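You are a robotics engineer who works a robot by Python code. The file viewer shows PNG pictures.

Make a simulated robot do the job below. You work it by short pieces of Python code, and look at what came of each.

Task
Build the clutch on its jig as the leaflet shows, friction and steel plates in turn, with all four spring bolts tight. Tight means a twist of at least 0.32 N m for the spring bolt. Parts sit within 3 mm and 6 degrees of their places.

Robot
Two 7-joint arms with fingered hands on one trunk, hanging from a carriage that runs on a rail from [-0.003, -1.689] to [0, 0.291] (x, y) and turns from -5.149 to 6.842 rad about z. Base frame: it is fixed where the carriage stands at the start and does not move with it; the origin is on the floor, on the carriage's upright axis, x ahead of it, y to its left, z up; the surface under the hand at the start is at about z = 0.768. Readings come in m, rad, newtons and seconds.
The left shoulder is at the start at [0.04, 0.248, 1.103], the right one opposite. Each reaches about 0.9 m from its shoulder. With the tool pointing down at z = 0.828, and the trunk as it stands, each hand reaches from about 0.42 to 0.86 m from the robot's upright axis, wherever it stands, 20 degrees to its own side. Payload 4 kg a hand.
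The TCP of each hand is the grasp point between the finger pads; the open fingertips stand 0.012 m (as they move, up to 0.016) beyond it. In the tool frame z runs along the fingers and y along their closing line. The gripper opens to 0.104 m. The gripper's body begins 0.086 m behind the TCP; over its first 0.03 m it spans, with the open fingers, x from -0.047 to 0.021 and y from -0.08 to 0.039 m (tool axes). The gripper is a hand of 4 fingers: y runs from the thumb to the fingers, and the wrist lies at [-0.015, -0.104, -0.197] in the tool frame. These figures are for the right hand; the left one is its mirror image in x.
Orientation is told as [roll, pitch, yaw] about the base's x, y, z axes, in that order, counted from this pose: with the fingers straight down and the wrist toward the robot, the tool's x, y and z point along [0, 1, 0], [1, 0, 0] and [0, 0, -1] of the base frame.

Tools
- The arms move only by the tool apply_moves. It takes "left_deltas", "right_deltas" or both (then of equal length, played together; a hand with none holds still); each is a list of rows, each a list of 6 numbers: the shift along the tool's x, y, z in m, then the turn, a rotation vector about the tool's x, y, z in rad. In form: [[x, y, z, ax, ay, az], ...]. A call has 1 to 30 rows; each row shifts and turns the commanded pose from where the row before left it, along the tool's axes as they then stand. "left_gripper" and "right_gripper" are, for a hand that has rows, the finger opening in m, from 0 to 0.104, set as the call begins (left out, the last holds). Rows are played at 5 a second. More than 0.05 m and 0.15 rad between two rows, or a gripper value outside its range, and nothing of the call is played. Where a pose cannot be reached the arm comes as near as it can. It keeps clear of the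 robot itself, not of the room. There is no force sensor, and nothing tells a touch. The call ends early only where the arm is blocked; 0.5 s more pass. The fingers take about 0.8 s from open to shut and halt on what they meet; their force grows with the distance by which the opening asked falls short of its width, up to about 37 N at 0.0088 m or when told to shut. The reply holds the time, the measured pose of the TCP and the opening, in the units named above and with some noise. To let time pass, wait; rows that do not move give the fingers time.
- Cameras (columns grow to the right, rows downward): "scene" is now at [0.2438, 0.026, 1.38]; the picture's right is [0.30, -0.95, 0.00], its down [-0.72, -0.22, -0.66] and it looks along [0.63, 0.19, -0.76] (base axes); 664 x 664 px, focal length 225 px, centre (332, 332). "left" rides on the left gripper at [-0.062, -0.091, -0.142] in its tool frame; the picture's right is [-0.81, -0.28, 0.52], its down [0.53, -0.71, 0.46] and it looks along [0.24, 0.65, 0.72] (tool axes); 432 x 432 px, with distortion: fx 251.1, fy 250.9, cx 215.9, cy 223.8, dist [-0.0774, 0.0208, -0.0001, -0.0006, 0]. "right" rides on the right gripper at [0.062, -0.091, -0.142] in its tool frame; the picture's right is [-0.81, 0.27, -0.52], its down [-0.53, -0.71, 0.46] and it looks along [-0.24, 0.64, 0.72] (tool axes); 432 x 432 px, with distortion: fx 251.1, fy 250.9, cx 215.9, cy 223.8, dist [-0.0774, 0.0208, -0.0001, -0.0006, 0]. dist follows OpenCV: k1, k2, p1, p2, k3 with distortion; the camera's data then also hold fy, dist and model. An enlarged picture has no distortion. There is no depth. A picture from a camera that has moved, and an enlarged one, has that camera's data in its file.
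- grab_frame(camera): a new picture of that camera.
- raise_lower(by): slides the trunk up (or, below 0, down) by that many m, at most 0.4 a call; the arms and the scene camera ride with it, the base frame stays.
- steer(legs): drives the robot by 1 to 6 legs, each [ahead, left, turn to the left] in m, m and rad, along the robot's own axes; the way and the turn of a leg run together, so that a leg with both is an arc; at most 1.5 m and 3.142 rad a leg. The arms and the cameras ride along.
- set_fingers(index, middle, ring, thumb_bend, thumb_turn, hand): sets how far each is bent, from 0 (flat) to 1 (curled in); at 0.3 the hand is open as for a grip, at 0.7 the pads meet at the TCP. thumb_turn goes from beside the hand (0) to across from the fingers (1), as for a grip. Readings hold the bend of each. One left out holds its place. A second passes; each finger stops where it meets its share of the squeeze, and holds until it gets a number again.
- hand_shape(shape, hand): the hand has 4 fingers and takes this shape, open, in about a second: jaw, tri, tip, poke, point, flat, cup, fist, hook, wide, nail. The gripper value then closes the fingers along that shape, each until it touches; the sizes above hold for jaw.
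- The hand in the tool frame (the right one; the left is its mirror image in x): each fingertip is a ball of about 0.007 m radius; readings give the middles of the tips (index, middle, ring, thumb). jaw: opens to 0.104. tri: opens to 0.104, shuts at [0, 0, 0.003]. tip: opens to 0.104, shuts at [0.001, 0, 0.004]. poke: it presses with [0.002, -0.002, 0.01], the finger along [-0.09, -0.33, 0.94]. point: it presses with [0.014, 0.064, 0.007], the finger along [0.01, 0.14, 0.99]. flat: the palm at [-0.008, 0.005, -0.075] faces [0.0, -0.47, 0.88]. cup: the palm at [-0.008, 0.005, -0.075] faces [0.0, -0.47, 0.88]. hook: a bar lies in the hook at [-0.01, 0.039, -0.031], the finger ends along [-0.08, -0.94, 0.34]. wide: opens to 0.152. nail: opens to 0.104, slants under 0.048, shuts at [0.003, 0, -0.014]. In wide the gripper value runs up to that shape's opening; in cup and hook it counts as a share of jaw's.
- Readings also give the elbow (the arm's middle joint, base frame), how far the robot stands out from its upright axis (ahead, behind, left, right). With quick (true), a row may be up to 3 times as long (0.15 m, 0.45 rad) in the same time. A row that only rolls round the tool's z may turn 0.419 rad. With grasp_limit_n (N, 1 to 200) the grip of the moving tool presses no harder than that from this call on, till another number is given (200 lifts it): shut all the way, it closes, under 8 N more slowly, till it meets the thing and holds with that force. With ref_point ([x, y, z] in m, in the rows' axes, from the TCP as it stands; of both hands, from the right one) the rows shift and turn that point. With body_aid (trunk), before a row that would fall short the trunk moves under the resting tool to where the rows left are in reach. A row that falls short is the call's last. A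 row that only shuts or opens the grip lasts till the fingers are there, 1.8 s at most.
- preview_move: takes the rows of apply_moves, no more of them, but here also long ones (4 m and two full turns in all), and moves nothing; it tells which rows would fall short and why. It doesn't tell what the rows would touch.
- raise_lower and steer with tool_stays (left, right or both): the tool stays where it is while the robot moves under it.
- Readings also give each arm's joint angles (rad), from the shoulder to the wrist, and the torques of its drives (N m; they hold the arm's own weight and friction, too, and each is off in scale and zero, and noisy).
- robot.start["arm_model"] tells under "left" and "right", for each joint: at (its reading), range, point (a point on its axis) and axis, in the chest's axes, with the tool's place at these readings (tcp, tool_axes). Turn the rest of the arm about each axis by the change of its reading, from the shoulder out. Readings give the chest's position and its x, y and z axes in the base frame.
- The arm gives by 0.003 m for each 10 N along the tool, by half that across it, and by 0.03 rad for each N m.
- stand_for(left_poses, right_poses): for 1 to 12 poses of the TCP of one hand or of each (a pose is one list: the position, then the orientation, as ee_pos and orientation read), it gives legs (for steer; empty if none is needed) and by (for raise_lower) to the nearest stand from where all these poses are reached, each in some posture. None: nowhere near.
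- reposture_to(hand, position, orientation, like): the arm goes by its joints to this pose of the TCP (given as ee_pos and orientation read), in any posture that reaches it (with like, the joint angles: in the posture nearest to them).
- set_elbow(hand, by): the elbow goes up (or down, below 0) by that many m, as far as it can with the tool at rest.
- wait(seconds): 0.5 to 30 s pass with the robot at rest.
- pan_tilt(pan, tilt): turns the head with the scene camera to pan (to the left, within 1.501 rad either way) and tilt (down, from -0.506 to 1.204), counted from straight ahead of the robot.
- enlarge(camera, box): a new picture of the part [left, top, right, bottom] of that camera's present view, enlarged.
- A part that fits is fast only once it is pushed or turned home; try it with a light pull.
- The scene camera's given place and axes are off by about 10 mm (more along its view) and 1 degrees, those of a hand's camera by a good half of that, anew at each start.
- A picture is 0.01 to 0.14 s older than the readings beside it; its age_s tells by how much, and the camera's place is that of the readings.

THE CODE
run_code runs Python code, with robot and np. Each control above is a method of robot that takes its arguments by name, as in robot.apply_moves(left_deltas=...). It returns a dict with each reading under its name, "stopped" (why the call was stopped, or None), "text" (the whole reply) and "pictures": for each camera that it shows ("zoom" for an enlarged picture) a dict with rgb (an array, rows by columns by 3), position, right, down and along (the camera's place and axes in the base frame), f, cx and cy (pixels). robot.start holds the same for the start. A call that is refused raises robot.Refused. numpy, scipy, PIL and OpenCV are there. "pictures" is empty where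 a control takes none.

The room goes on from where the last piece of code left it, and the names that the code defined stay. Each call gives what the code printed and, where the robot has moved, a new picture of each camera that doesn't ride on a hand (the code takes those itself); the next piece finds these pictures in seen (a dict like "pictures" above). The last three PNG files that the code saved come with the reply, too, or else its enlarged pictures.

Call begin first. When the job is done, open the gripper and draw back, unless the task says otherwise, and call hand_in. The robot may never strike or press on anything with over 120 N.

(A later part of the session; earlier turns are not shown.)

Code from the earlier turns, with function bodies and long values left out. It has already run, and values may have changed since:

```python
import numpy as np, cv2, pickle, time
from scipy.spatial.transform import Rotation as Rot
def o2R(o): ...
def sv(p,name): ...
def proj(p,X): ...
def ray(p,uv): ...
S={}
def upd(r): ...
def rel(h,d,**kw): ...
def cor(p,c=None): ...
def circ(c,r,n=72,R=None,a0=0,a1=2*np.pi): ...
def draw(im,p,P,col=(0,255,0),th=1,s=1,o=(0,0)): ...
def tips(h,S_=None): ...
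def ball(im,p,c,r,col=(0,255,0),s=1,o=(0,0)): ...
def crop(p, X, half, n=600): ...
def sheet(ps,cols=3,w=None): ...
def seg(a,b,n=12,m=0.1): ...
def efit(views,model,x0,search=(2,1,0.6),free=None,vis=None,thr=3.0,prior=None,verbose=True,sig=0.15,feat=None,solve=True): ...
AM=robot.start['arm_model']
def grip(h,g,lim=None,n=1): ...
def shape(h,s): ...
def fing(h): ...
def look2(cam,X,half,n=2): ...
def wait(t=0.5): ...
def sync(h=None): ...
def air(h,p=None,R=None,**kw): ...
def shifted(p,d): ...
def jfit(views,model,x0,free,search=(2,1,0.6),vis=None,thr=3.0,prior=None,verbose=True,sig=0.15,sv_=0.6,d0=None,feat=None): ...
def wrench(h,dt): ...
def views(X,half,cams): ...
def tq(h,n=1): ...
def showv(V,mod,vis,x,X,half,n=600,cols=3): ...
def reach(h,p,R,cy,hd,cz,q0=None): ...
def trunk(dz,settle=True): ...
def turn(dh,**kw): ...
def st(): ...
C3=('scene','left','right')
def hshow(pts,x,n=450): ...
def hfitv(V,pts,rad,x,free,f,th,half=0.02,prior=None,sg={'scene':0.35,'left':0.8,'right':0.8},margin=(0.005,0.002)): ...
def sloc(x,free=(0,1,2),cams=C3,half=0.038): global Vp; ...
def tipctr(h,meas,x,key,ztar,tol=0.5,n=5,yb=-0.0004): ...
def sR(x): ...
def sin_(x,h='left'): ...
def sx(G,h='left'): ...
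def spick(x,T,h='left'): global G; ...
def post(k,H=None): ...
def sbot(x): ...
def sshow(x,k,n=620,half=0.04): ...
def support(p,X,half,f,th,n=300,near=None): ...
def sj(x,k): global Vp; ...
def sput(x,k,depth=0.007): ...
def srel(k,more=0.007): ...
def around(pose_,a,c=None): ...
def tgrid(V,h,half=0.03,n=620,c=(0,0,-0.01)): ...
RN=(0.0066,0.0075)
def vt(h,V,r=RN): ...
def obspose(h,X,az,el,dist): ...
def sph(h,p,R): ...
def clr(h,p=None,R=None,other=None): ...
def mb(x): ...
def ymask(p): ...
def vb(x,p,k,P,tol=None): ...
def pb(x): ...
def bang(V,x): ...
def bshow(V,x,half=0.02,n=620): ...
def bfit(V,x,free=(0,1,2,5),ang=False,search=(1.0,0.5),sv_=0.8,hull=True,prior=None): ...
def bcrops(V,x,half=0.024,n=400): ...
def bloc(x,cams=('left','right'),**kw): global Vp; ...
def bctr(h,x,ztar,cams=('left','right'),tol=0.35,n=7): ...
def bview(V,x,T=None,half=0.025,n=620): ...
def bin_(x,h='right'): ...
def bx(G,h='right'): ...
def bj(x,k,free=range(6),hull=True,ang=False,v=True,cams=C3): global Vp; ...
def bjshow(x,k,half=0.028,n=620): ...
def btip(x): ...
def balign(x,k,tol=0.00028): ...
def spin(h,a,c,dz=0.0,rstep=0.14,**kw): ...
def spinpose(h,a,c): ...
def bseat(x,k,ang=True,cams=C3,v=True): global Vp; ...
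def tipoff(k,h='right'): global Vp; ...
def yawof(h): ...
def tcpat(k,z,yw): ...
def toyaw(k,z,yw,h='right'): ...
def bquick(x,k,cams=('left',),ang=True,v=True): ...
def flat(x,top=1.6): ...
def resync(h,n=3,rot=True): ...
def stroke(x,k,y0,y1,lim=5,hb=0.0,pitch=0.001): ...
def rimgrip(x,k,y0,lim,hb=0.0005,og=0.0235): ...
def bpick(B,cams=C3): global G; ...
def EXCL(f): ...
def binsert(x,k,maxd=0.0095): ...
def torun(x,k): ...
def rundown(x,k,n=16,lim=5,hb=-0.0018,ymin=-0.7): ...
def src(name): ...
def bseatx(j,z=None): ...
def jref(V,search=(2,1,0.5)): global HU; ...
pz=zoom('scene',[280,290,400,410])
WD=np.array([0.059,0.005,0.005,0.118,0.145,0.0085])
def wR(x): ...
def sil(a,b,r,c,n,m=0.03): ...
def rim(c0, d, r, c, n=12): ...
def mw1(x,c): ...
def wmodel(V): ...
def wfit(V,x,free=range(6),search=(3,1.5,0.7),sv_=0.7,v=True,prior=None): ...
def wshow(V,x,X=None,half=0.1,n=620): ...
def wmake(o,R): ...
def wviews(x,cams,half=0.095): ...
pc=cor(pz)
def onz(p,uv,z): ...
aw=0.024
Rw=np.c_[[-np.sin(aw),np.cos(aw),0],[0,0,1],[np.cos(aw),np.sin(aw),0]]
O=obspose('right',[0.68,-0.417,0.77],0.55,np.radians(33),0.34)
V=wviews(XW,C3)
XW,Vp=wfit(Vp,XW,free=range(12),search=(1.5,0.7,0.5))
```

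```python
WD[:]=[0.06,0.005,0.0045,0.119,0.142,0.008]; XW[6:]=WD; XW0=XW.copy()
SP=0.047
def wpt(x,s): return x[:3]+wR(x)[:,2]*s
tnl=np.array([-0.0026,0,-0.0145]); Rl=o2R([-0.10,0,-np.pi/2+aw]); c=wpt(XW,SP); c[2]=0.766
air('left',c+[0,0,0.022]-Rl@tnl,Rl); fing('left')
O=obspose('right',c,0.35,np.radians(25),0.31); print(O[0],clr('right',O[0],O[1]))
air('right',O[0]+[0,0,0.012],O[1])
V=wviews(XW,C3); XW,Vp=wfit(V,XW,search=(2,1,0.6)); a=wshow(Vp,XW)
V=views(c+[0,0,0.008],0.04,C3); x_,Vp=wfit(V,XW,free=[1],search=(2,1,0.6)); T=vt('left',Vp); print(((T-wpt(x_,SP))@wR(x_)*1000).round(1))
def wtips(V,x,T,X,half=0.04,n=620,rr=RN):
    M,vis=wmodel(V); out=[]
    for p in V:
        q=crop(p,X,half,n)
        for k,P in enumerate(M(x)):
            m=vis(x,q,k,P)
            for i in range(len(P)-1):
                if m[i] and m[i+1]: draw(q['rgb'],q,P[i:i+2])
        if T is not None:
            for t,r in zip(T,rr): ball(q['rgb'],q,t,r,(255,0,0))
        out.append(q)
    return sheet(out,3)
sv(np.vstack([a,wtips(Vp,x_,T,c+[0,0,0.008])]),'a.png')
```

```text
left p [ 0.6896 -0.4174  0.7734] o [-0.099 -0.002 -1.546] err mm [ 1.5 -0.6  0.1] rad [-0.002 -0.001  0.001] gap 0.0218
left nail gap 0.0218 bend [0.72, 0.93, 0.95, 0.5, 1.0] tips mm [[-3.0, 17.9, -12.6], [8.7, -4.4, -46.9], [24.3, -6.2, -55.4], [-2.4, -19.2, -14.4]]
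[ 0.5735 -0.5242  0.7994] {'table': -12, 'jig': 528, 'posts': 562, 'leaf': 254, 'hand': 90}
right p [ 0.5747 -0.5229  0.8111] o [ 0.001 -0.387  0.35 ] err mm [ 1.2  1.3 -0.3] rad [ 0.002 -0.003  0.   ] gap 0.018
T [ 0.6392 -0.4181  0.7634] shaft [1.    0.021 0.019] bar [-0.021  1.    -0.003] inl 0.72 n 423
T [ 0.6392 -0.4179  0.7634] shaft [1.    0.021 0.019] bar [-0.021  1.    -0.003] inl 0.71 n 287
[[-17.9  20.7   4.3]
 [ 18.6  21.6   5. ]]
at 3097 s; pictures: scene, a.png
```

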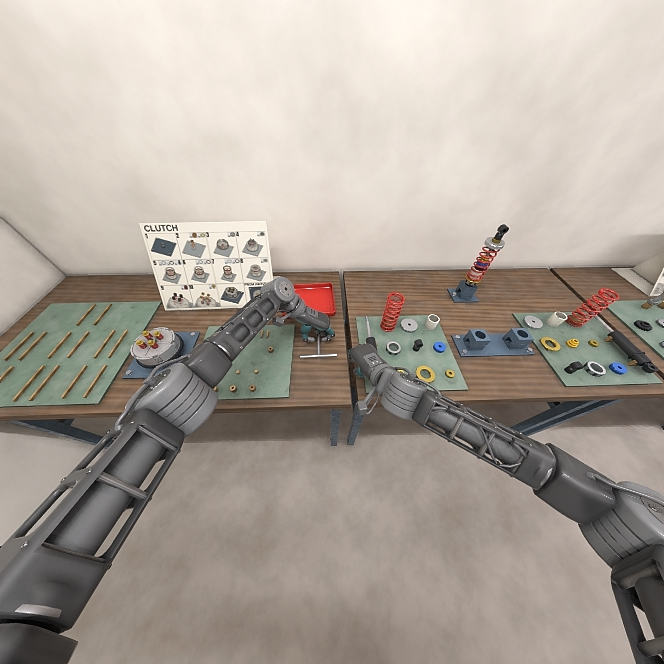

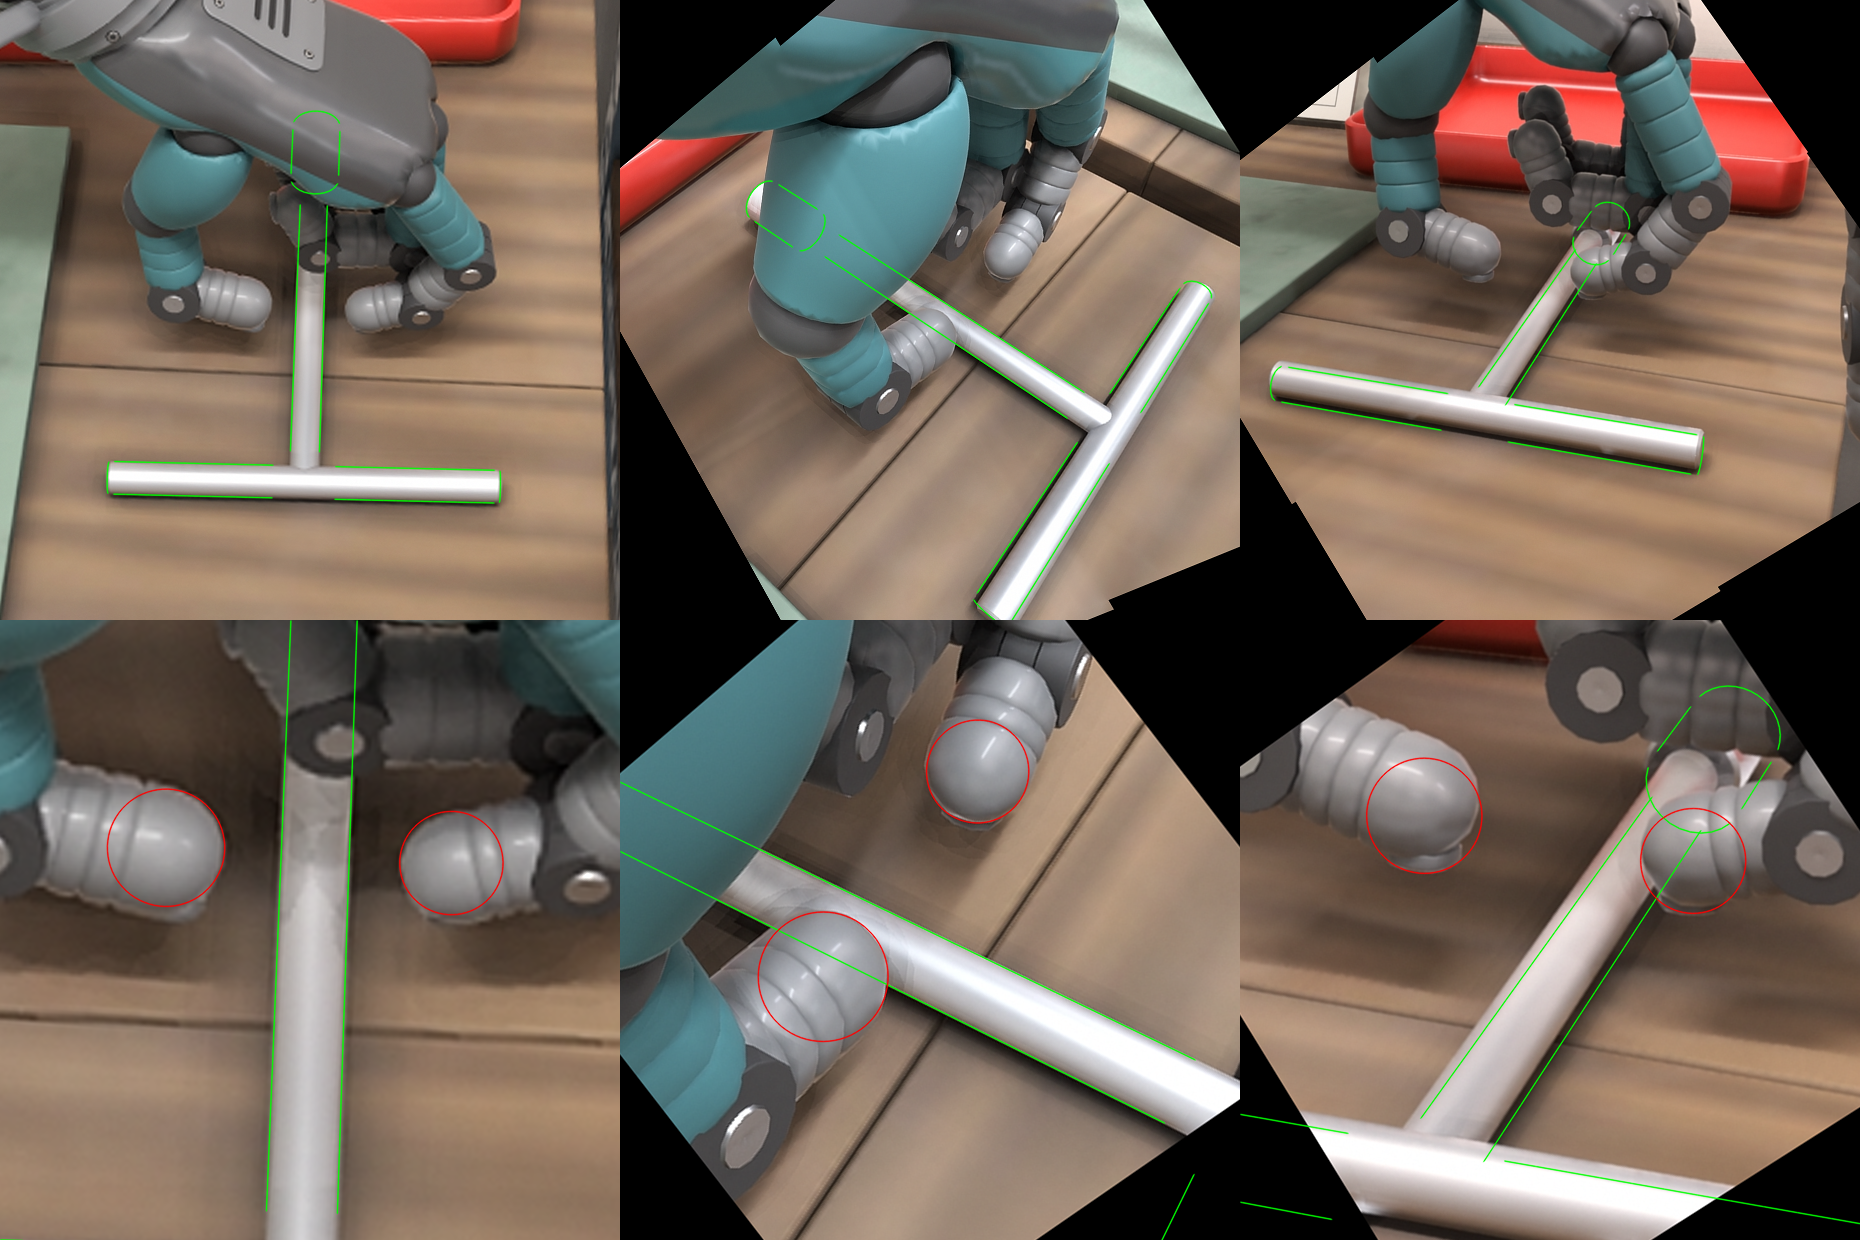

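```python
rel('right',[0,0,0.02],v=False); rel('left',[-0.004,-0.0003,-0.006]); wait()
t0=tq('left',3); z0=S['left_ee_pos'][2]
for dz in(-0.007,-0.002,-0.0015,-0.0012,-0.001,-0.001,-0.001,-0.001,-0.001):
    trunk(dz); F=wrench('left',tq('left',2)-t0); print('%.4f'%S['left_ee_pos'][2],F.round(2),tips('left')[[0,3],2].round(4))
    if F[2]>1.2: break
V=wviews(XW,C3); XW,Vp=wfit(V,XW0,search=(4,2.5,1.5,0.7),sv_=1.5); a=wshow(Vp,XW); D_=jfit.D.copy(); print((D_*1000).round(1))
V=[shifted(p,d) for p,d in zip(views(c,0.04,C3),D_)]; x_,Vp=wfit(V,XW,free=[1],search=(1.5,0.6)); T=vt('left',Vp); print(((T-wpt(x_,SP))@wR(x_)*1000).round(1))
sv(np.vstack([a,wtips(Vp,x_,T,c)]),'a.png')
```

```text
left p [ 0.6848 -0.4165  0.7673] o [-0.099 -0.002 -1.544] err mm [ 0.3  0.7 -0. ] rad [-0.001 -0.001  0.003] gap 0.0218
0.7609 [-0.12 -0.31  0.12  0.1  -0.03  0.02] [0.7738 0.7754]
0.7575 [-0.06 -0.48 -0.58  0.   -0.03 -0.  ] [0.7704 0.772 ]
0.7568 [-0.07 -0.48  0.14  0.06 -0.05 -0.02] [0.7697 0.7713]
0.7543 [ 0.02 -0.3  -0.45 -0.03 -0.01 -0.01] [0.7672 0.7688]
0.7551 [-0.14  0.02  0.21  0.02 -0.03 -0.03] [0.768  0.7696]
0.7544 [-0.17 -0.12  0.43 -0.   -0.05  0.  ] [0.7685 0.7689]
0.7542 [-0.83 -0.22  2.68  0.03 -0.03  0.03] [0.7684 0.7687]
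T [ 0.6384 -0.4178  0.7636] shaft [0.999 0.023 0.028] bar [-0.023  1.     0.001] inl 0.74 n 437
[[-0.1  0.  -0. ]
 [ 0.7  1.4  1.9]
 [ 1.6 -1.4 -1.4]]
T [ 0.6384 -0.4176  0.7636] shaft [0.999 0.023 0.028] bar [-0.023  1.     0.001] inl 0.71 n 271
[[-17.3   0.4   1. ]
 [ 18.9   1.4   1.3]]
at 3116 s; pictures: scene, a.png
```

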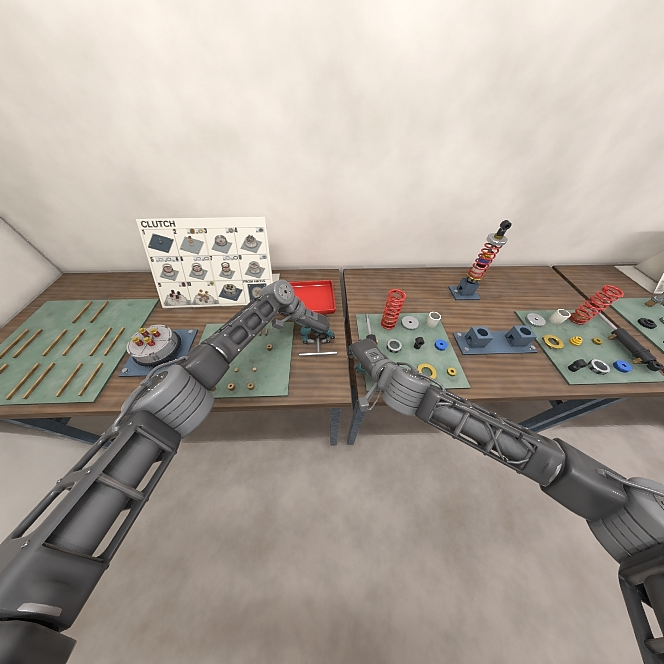

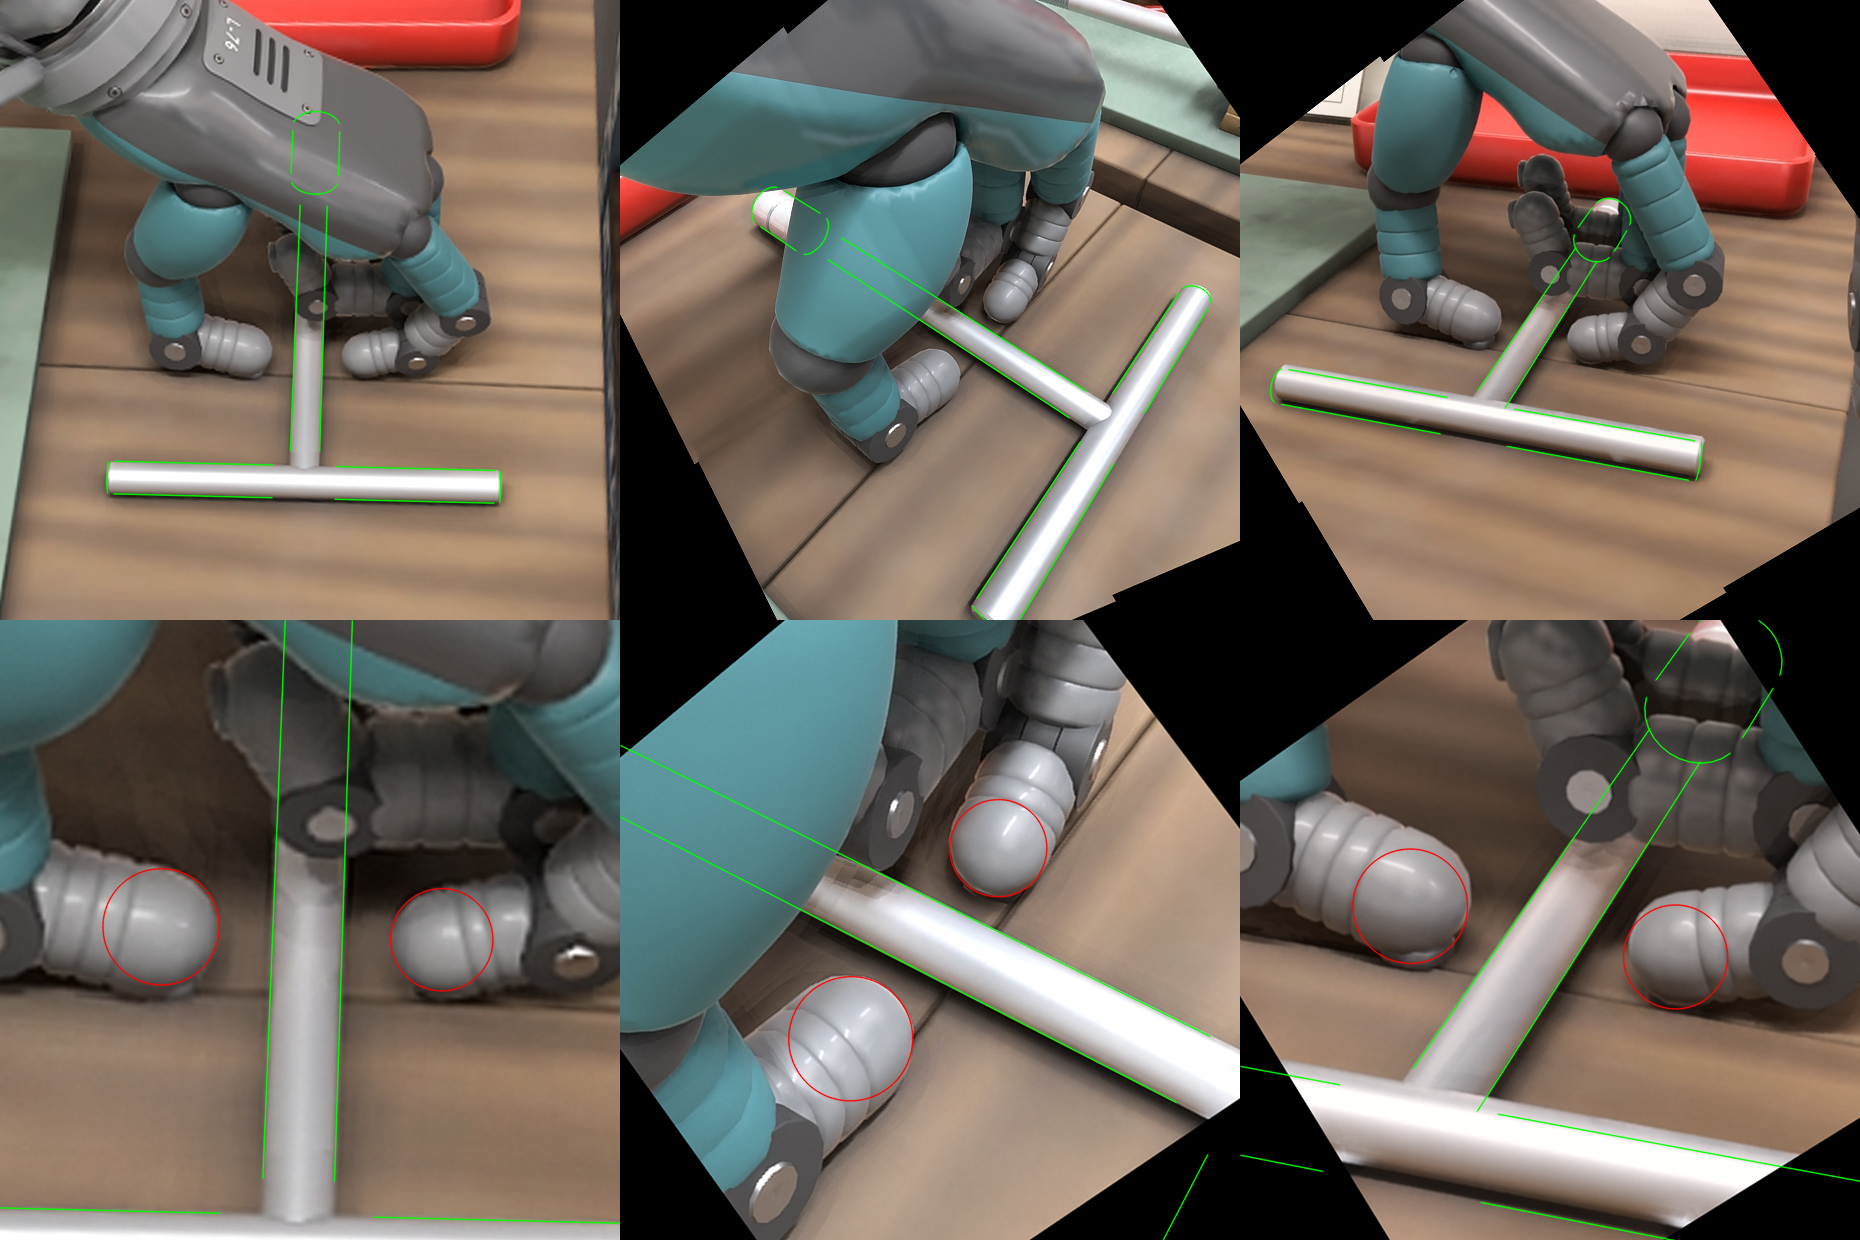

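```python
grip('left',0.0,6); fing('left'); F=wrench('left',tq('left',1)-t0); print(F.round(2))
trunk(0.003); fing('left'); F=wrench('left',tq('left',1)-t0); print(F.round(2))
def wloc(x,cams=C3,D=None,search=(3,1.5,0.7),sv_=1.2,v=True):
    global Vp
    V=wviews(x,cams); x,Vp=wfit(V,x,search=search,sv_=sv_,v=v); return x
x=XW.copy(); x[2]+=0.001; x=wloc(x); a=wshow(Vp,x)
trunk(0.004); x[2]+=0.004; x=wloc(x); fing('left'); F=wrench('left',tq('left',2)-t0); print(F.round(2)); x=wloc(x)
V=views(c+[0,0,0.005],0.04,C3); x_,Vq=wfit(V,x,free=[1],search=(3,1.5,0.6),sv_=1.5)
sv(np.vstack([wshow(Vp,x),wtips(Vq,x_,None,c+[0,0,0.005],half=0.03)]),'a.png')
```

```text
left nail gap 0.0105 bend [0.74, 0.93, 0.95, 0.5, 1.0] tips mm [[-3.1, 9.6, -13.6], [8.7, -4.4, -46.9], [24.3, -6.2, -55.4], [-2.2, -12.6, -15.5]]
[-0.24 -0.65  0.78  0.05 -0.06  0.03]
left nail gap 0.0046 bend [0.75, 1.0, 1.0, 0.5, 1.0] tips mm [[-3.8, 8.6, -14.2], [8.8, -3.3, -58.9], [24.8, -4.0, -65.7], [-2.0, -12.4, -15.9]]
[-0.01  0.09 -1.18 -0.03 -0.05 -0.04]
T [ 0.6388 -0.4158  0.7636] shaft [0.999 0.013 0.041] bar [-0.014  0.999  0.039] inl 0.51 n 306
T [ 0.6394 -0.4135  0.7649] shaft [ 0.999 -0.01   0.05 ] bar [0.007 0.998 0.069] inl 0.55 n 336
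left nail gap 0.0045 bend [0.75, 1.0, 1.0, 0.5, 1.0] tips mm [[-3.9, 7.5, -14.3], [8.8, -3.3, -58.9], [24.8, -4.0, -65.7], [-2.0, -12.4, -15.9]]
[-0.09 -0.14 -1.49  0.01 -0.01  0.  ]
T [ 0.6387 -0.4146  0.7636] shaft [ 0.998 -0.002  0.065] bar [-0.     0.999  0.041] inl 0.56 n 387
T [ 0.6387 -0.4145  0.7636] shaft [ 0.998 -0.002  0.065] bar [-0.     0.999  0.041] inl 0.55 n 245
at 3122 s; pictures: scene, a.png
```

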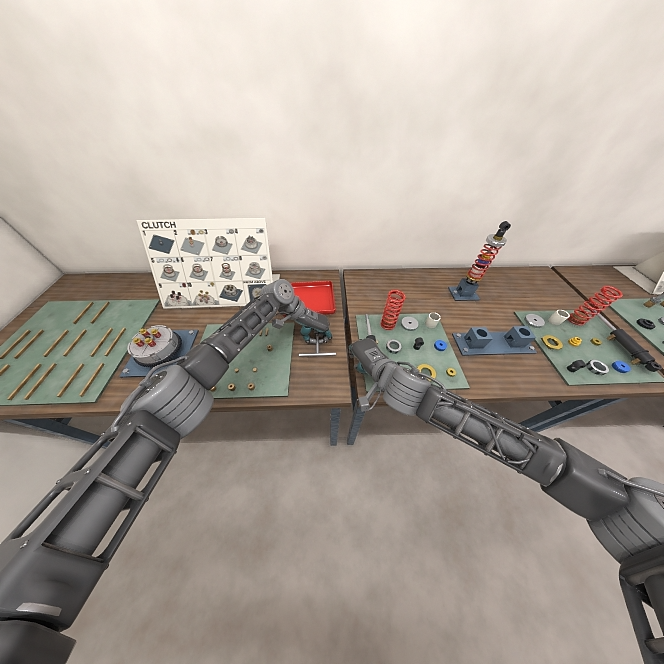

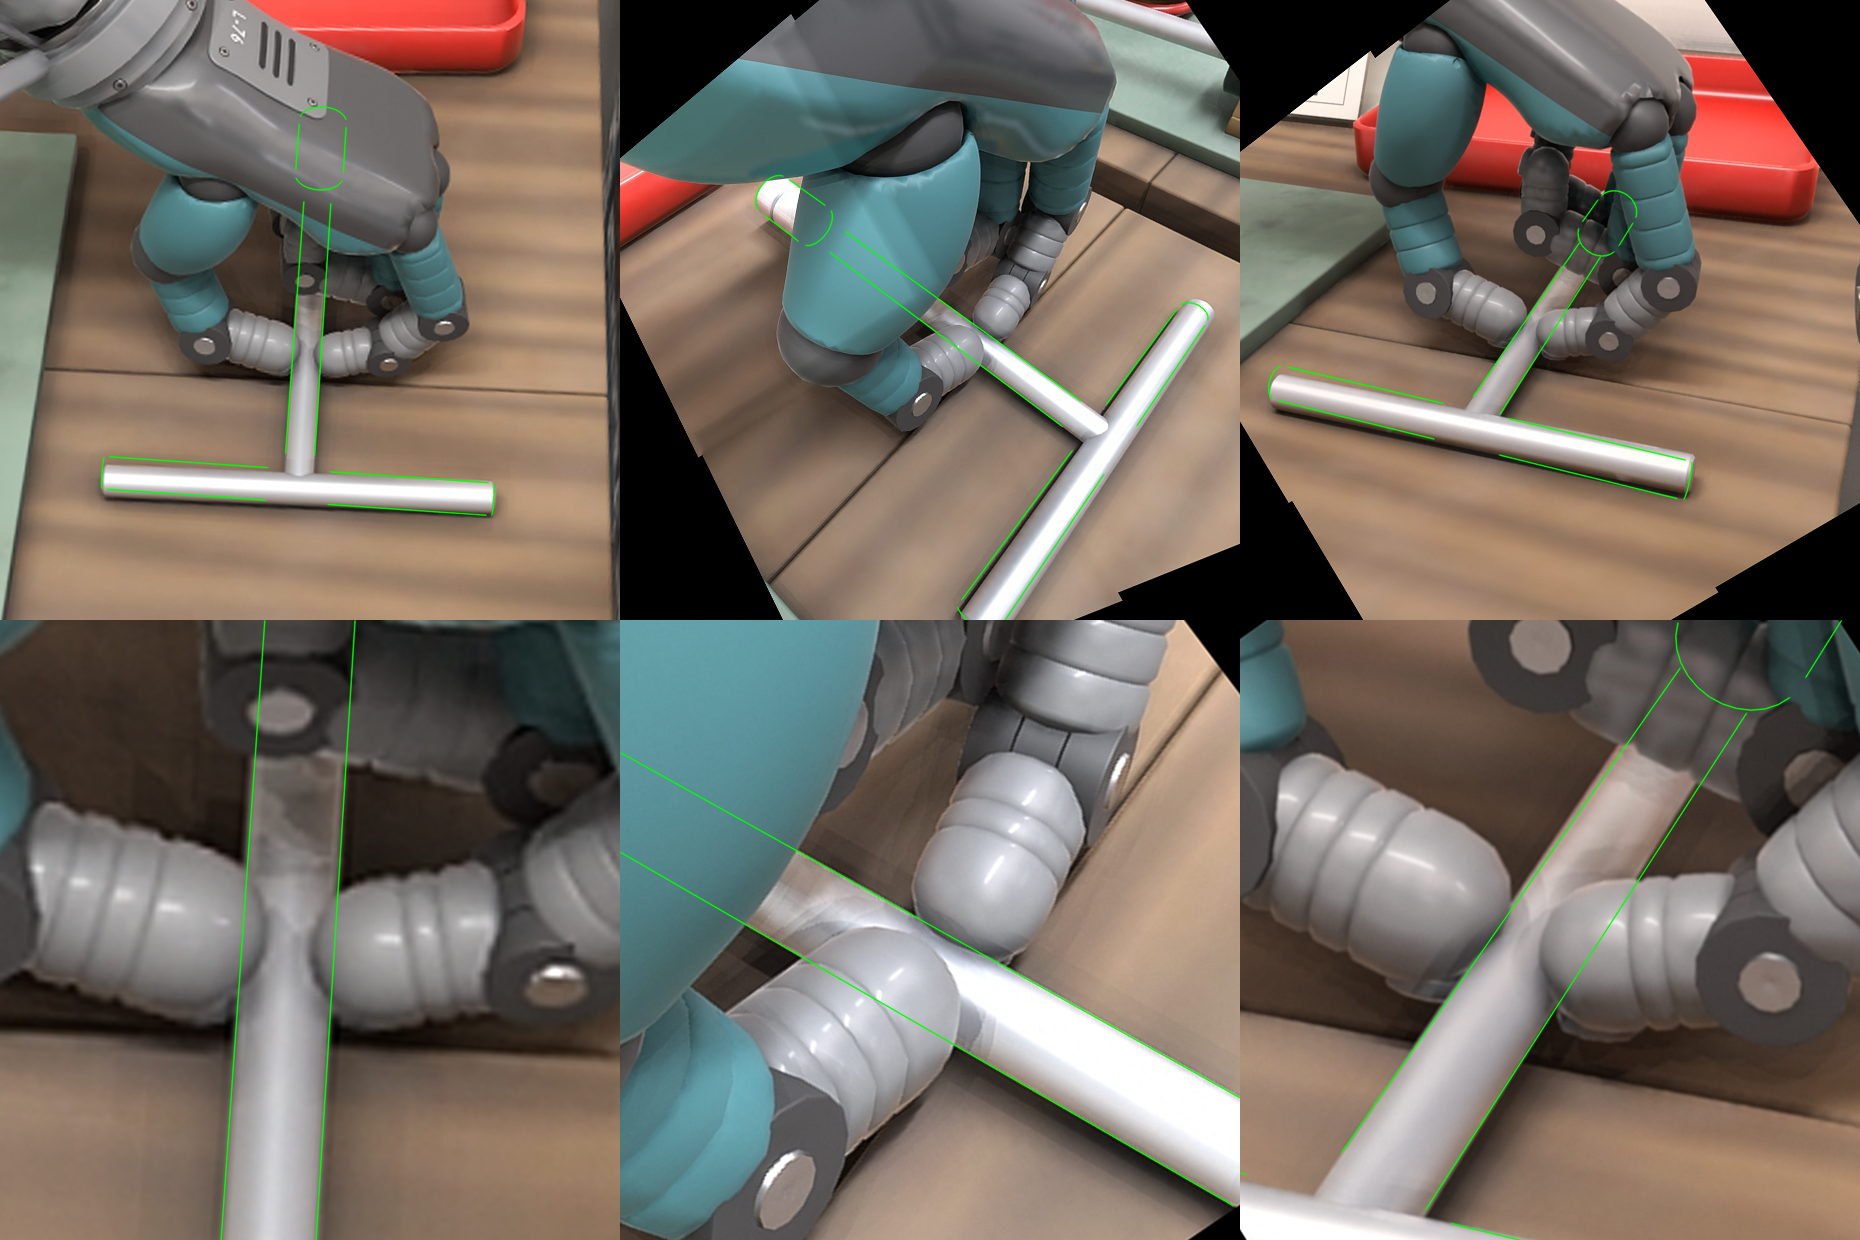

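```python
open('lib54.py','w').write('''
def f_w(im):
    f=im.astype(np.float32); L=f.mean(2)+12
    o=np.dstack([128+260*(f[...,0]-f[...,2])/L*0.5,128+260*(f[...,1]-(f[...,0]+f[...,2])/2)/L*0.5,f_w.k*np.log(L)]).astype(np.float32)
    return o
f_w.k=12
def wfit(V,x,free=range(6),search=(3,1.5,0.7),sv_=0.7,v=True,prior=None,feat=f_w):
    M,vis=wmodel(V); x=np.array(x,float)
    def vis2(x,p,k,P):
        ok=vis(x,p,k,P)
        if not ok.any(): return ok
        if '_b' not in p: p['_b']=cv2.distanceTransform((p['rgb'].max(2)>0).astype(np.uint8),cv2.DIST_L2,3)
        uv=np.round(proj(p,P)).astype(int); D=p['_b']; ins=(uv>=0).all(1)&(uv[:,0]<D.shape[1])&(uv[:,1]<D.shape[0]); uv[~ins]=0
        return ok&ins&(D[uv[:,1],uv[:,0]]>12)
    if sv_>0.15: x,V=jfit(V,M,x,free,search=search,vis=vis2,sv_=sv_,verbose=False,prior=prior,feat=feat,thr=1.5); wfit.inl=jfit.inl; wfit.n=jfit.n
    else: x=efit(V,M,x,search=search,free=free,vis=vis2,verbose=False,prior=prior,feat=feat,thr=1.5); wfit.inl=efit.inl; wfit.n=efit.n
    if v: print('T',x[:3].round(4),'shaft',wR(x)[:,2].round(3),'bar',wR(x)[:,0].round(3),'inl %.2f n %d'%(wfit.inl,wfit.n))
    return x,V
def wloc(x,cams=C3,search=(3,1.5,0.7),sv_=1.2,v=True,**kw):
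    global Vp
    V=wviews(x,cams); x,Vp=wfit(V,x,search=search,sv_=sv_,v=v,**kw); return x
''')
exec(open('lib54.py').read())
x=wloc(x,search=(4,3,2,1,0.6)); print((jfit.D*1000).round(1)); x2,_=wfit(Vp,x,free=range(12),search=(1,0.6)); print(x2[6:].round(4)); a=wshow(Vp,x)
b=sheet([np.clip((f_w(crop(p,wpt(x,0.065),0.1,620)['rgb'])-[100,100,0])*[2.5,2.5,2],0,255).astype(np.uint8) for p in Vp],3)
sv(np.vstack([a,b]),'a.png')
```

```text
T [ 0.6369 -0.4149  0.7643] shaft [0.997 0.002 0.073] bar [-0.002  1.    -0.002] inl 0.74 n 404
[[-0.  -0.  -0. ]
 [ 1.   0.7  1.3]
 [-0.8 -0.4 -0.8]]
T [ 0.6371 -0.4149  0.764 ] shaft [0.997 0.003 0.075] bar [-0.003  1.    -0.002] inl 0.86 n 397
[0.0599 0.0052 0.0046 0.118  0.142  0.0079]
at 3122 s; pictures: a.png
```

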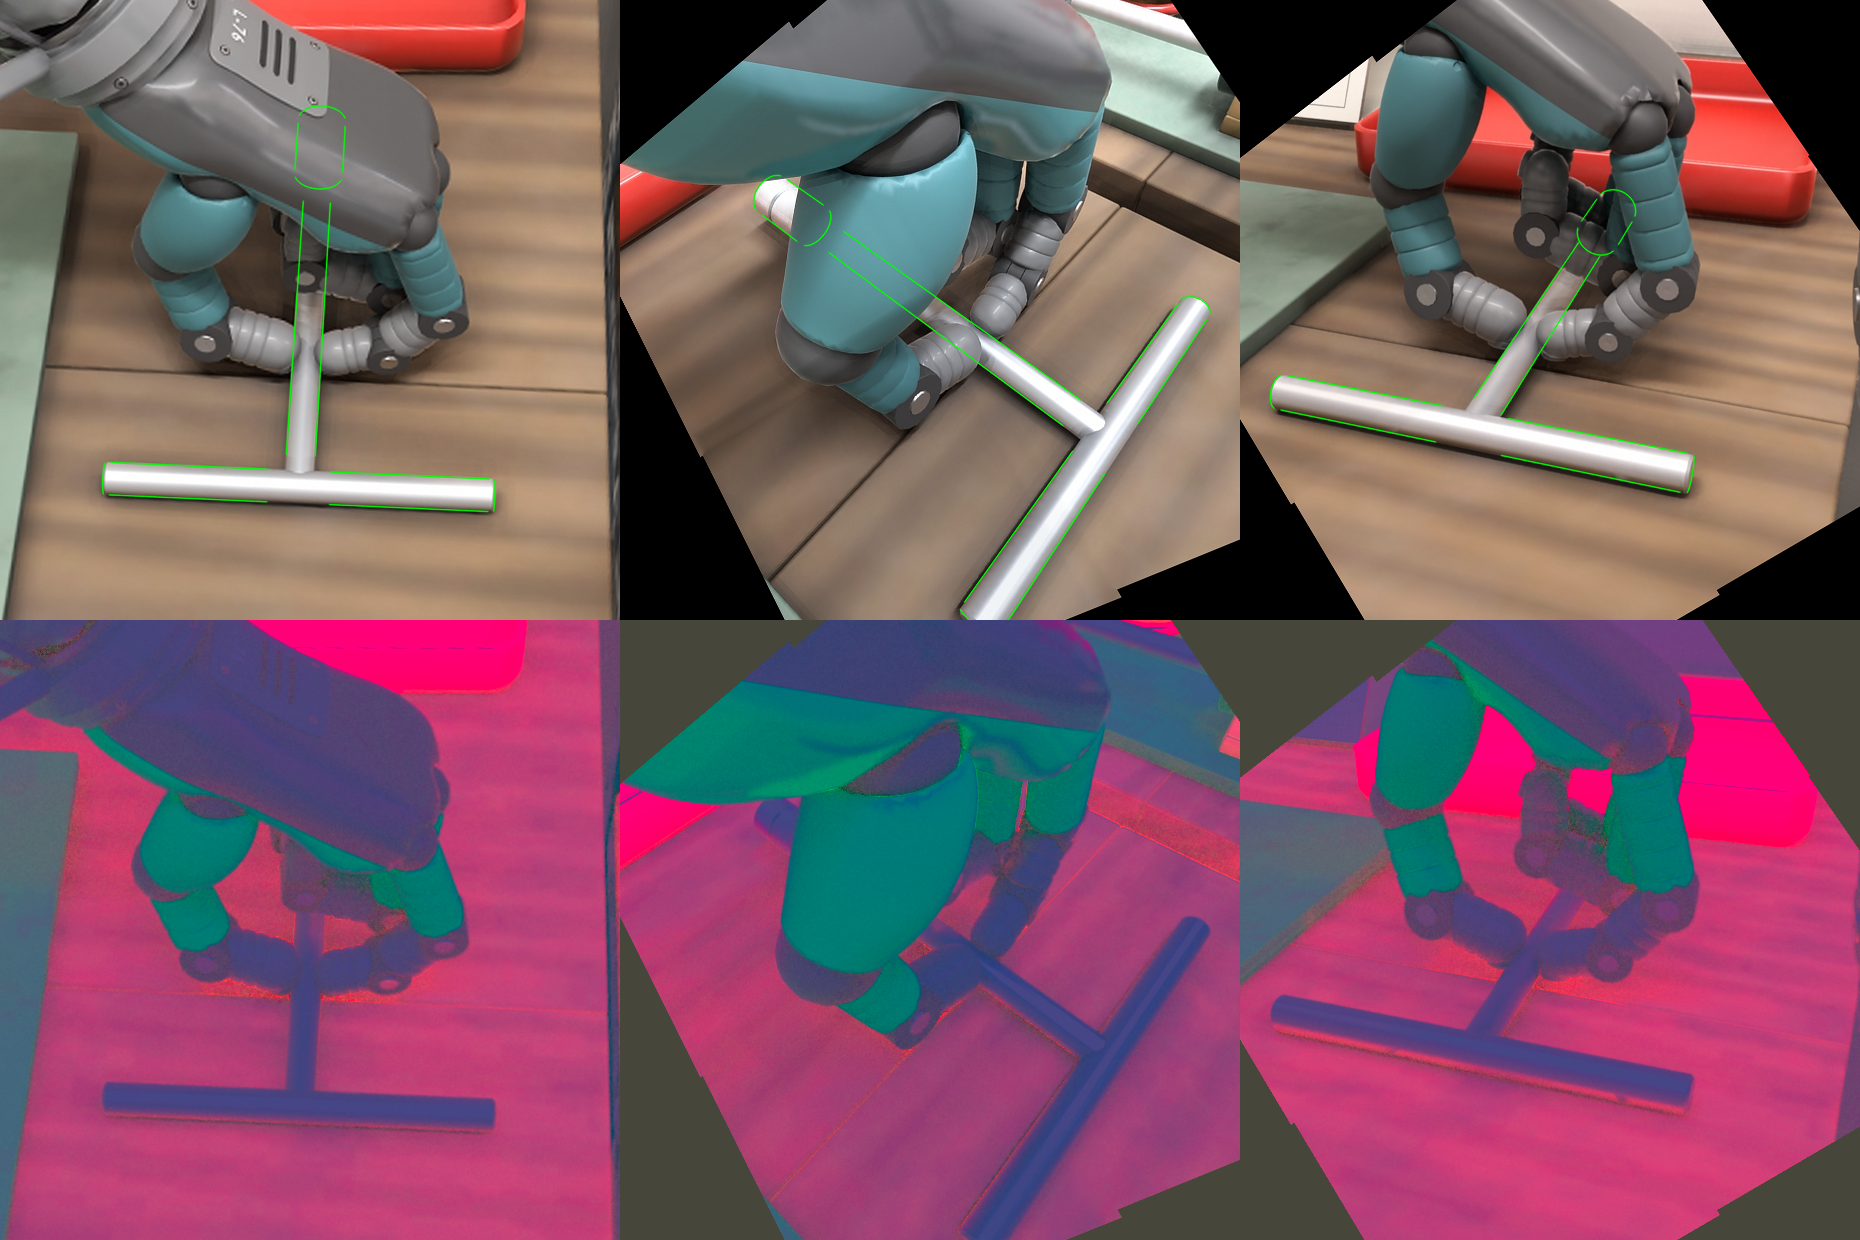

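```python
trunk(0.004); x=wloc(x,search=(4,3,2,1,0.6)); fing('left'); F=wrench('left',tq('left',3)-t0); print(F.round(2)); x=wloc(x); tq('left',4); x=wloc(x); fing('left')
V=views(c+[0,0,0.008],0.04,C3); x_,Vq=wfit(V,x,free=[1],search=(3,1.5,0.6),sv_=1.5)
sv(np.vstack([wshow(Vp,x),wtips(Vq,x_,None,c+[0,0,0.008],half=0.03)]),'a.png')
```

```text
T [ 0.6364 -0.4139  0.7655] shaft [ 0.997 -0.011  0.082] bar [ 0.011  1.    -0.001] inl 0.72 n 336
left nail gap 0.0029 bend [0.75, 1.0, 1.0, 0.5, 1.0] tips mm [[-4.2, 6.5, -12.6], [8.6, -2.5, -59.1], [24.8, -4.0, -65.7], [-2.7, -10.9, -14.3]]
[ 0.    0.11 -1.45 -0.05 -0.03 -0.  ]
T [ 0.6365 -0.4139  0.766 ] shaft [ 0.997 -0.007  0.078] bar [ 0.007  1.    -0.009] inl 0.62 n 356
T [ 0.6366 -0.414   0.7657] shaft [ 0.996 -0.005  0.085] bar [ 0.006  1.    -0.007] inl 0.66 n 360
left nail gap 0.0026 bend [0.75, 1.0, 1.0, 0.5, 1.0] tips mm [[-4.2, 6.5, -12.6], [8.6, -2.5, -59.1], [24.8, -4.0, -65.7], [-2.7, -10.9, -14.3]]
T [ 0.6366 -0.4138  0.7657] shaft [ 0.996 -0.005  0.085] bar [ 0.006  1.    -0.007] inl 0.73 n 210
at 3127 s; pictures: scene, a.png
```

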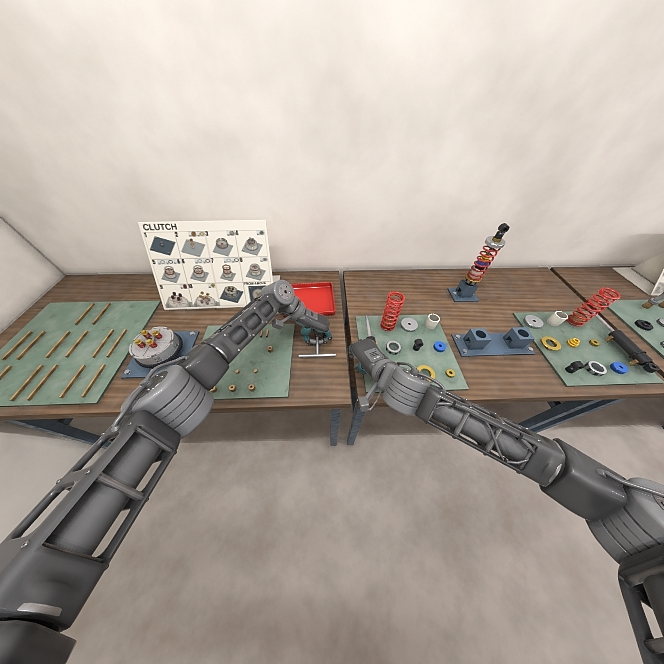

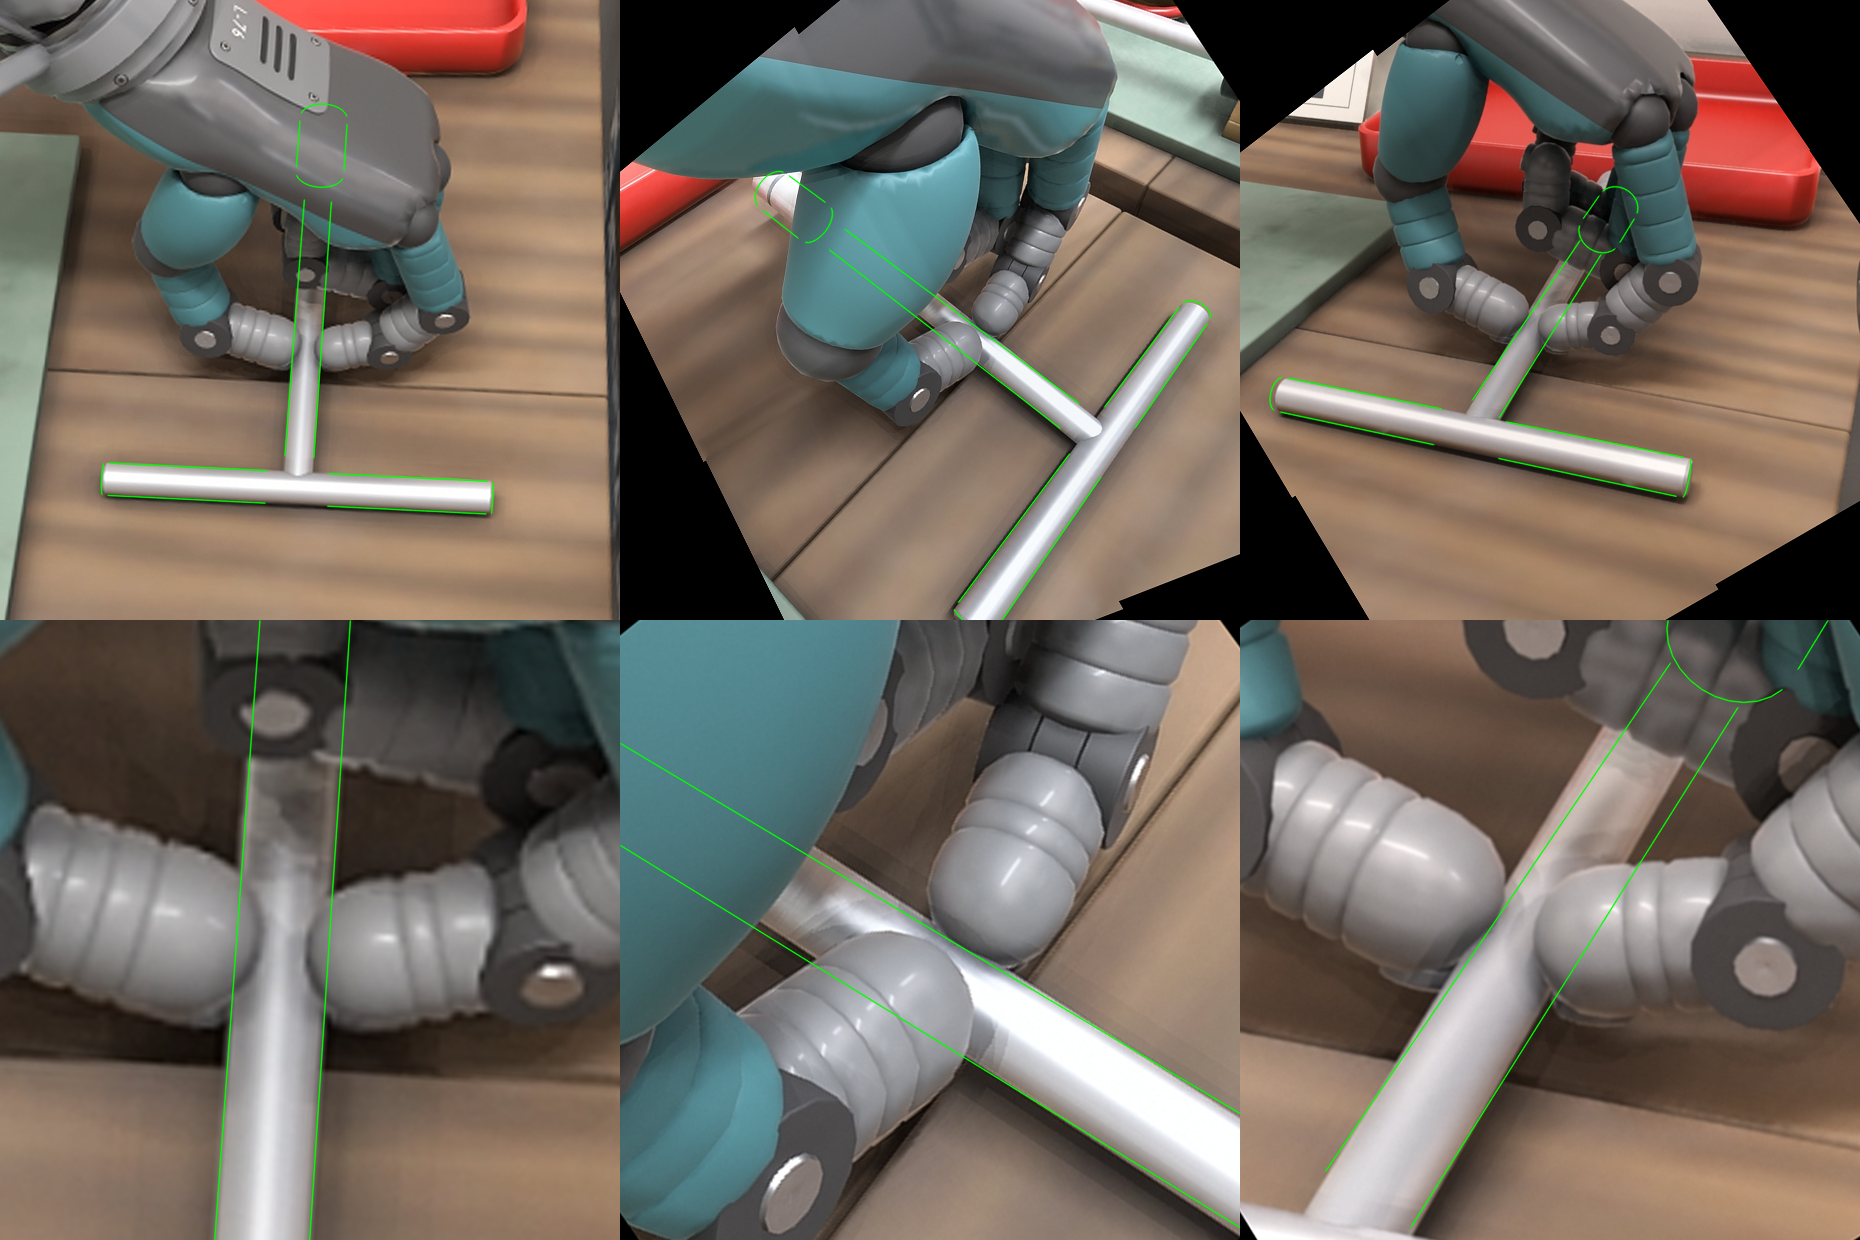

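```python
print('pinch s mm',((tips('left')[[0,3]]-x[:3])@wR(x)*1000).round(1))
wait(10); fing('left'); x=wloc(x,search=(4,3,2,1,0.6))
grip('left',0.0,12); wait(); fing('left'); wait(5); fing('left'); x=wloc(x,search=(4,3,2,1,0.6)); F=wrench('left',tq('left',3)-t0); print(F.round(2))
V=views(c+[0,0,0.008],0.04,C3); x_,Vq=wfit(V,x,free=[1],search=(3,1.5,0.6),sv_=1.5)
sv(np.vstack([wshow(Vp,x),wtips(Vq,x_,None,c+[0,0,0.008],half=0.02)]),'a.png')
```

```text
pinch s mm [[-6.8  6.7 45.8]
 [10.7  8.3 47. ]]
left nail gap 0.0025 bend [0.75, 1.0, 1.0, 0.5, 1.0] tips mm [[-4.2, 6.5, -12.6], [8.6, -2.5, -59.1], [24.8, -4.0, -65.7], [-2.7, -10.9, -14.3]]
T [ 0.6379 -0.4133  0.7642] shaft [ 0.995 -0.011  0.1  ] bar [ 0.012  1.    -0.008] inl 0.65 n 356
left nail gap 0.0002 bend [0.77, 1.0, 1.0, 0.5, 1.0] tips mm [[-4.7, 0.9, -13.8], [8.6, -2.5, -59.1], [25.2, -3.6, -65.9], [-1.9, -8.2, -14.7]]
left nail gap 0.0002 bend [0.77, 1.0, 1.0, 0.5, 1.0] tips mm [[-4.7, 0.9, -13.8], [8.6, -2.5, -59.1], [25.2, -3.6, -65.9], [-1.6, -6.9, -15.3]]
T [ 0.6388 -0.4098  0.7622] shaft [ 0.99  -0.096  0.102] bar [0.094 0.995 0.027] inl 0.59 n 304
[-0.15 -0.36 -0.27  0.02 -0.03 -0.  ]
T [ 0.6388 -0.4098  0.7622] shaft [ 0.99  -0.096  0.102] bar [0.094 0.995 0.027] inl 0.63 n 193
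at 3144 s; pictures: scene, a.png
```

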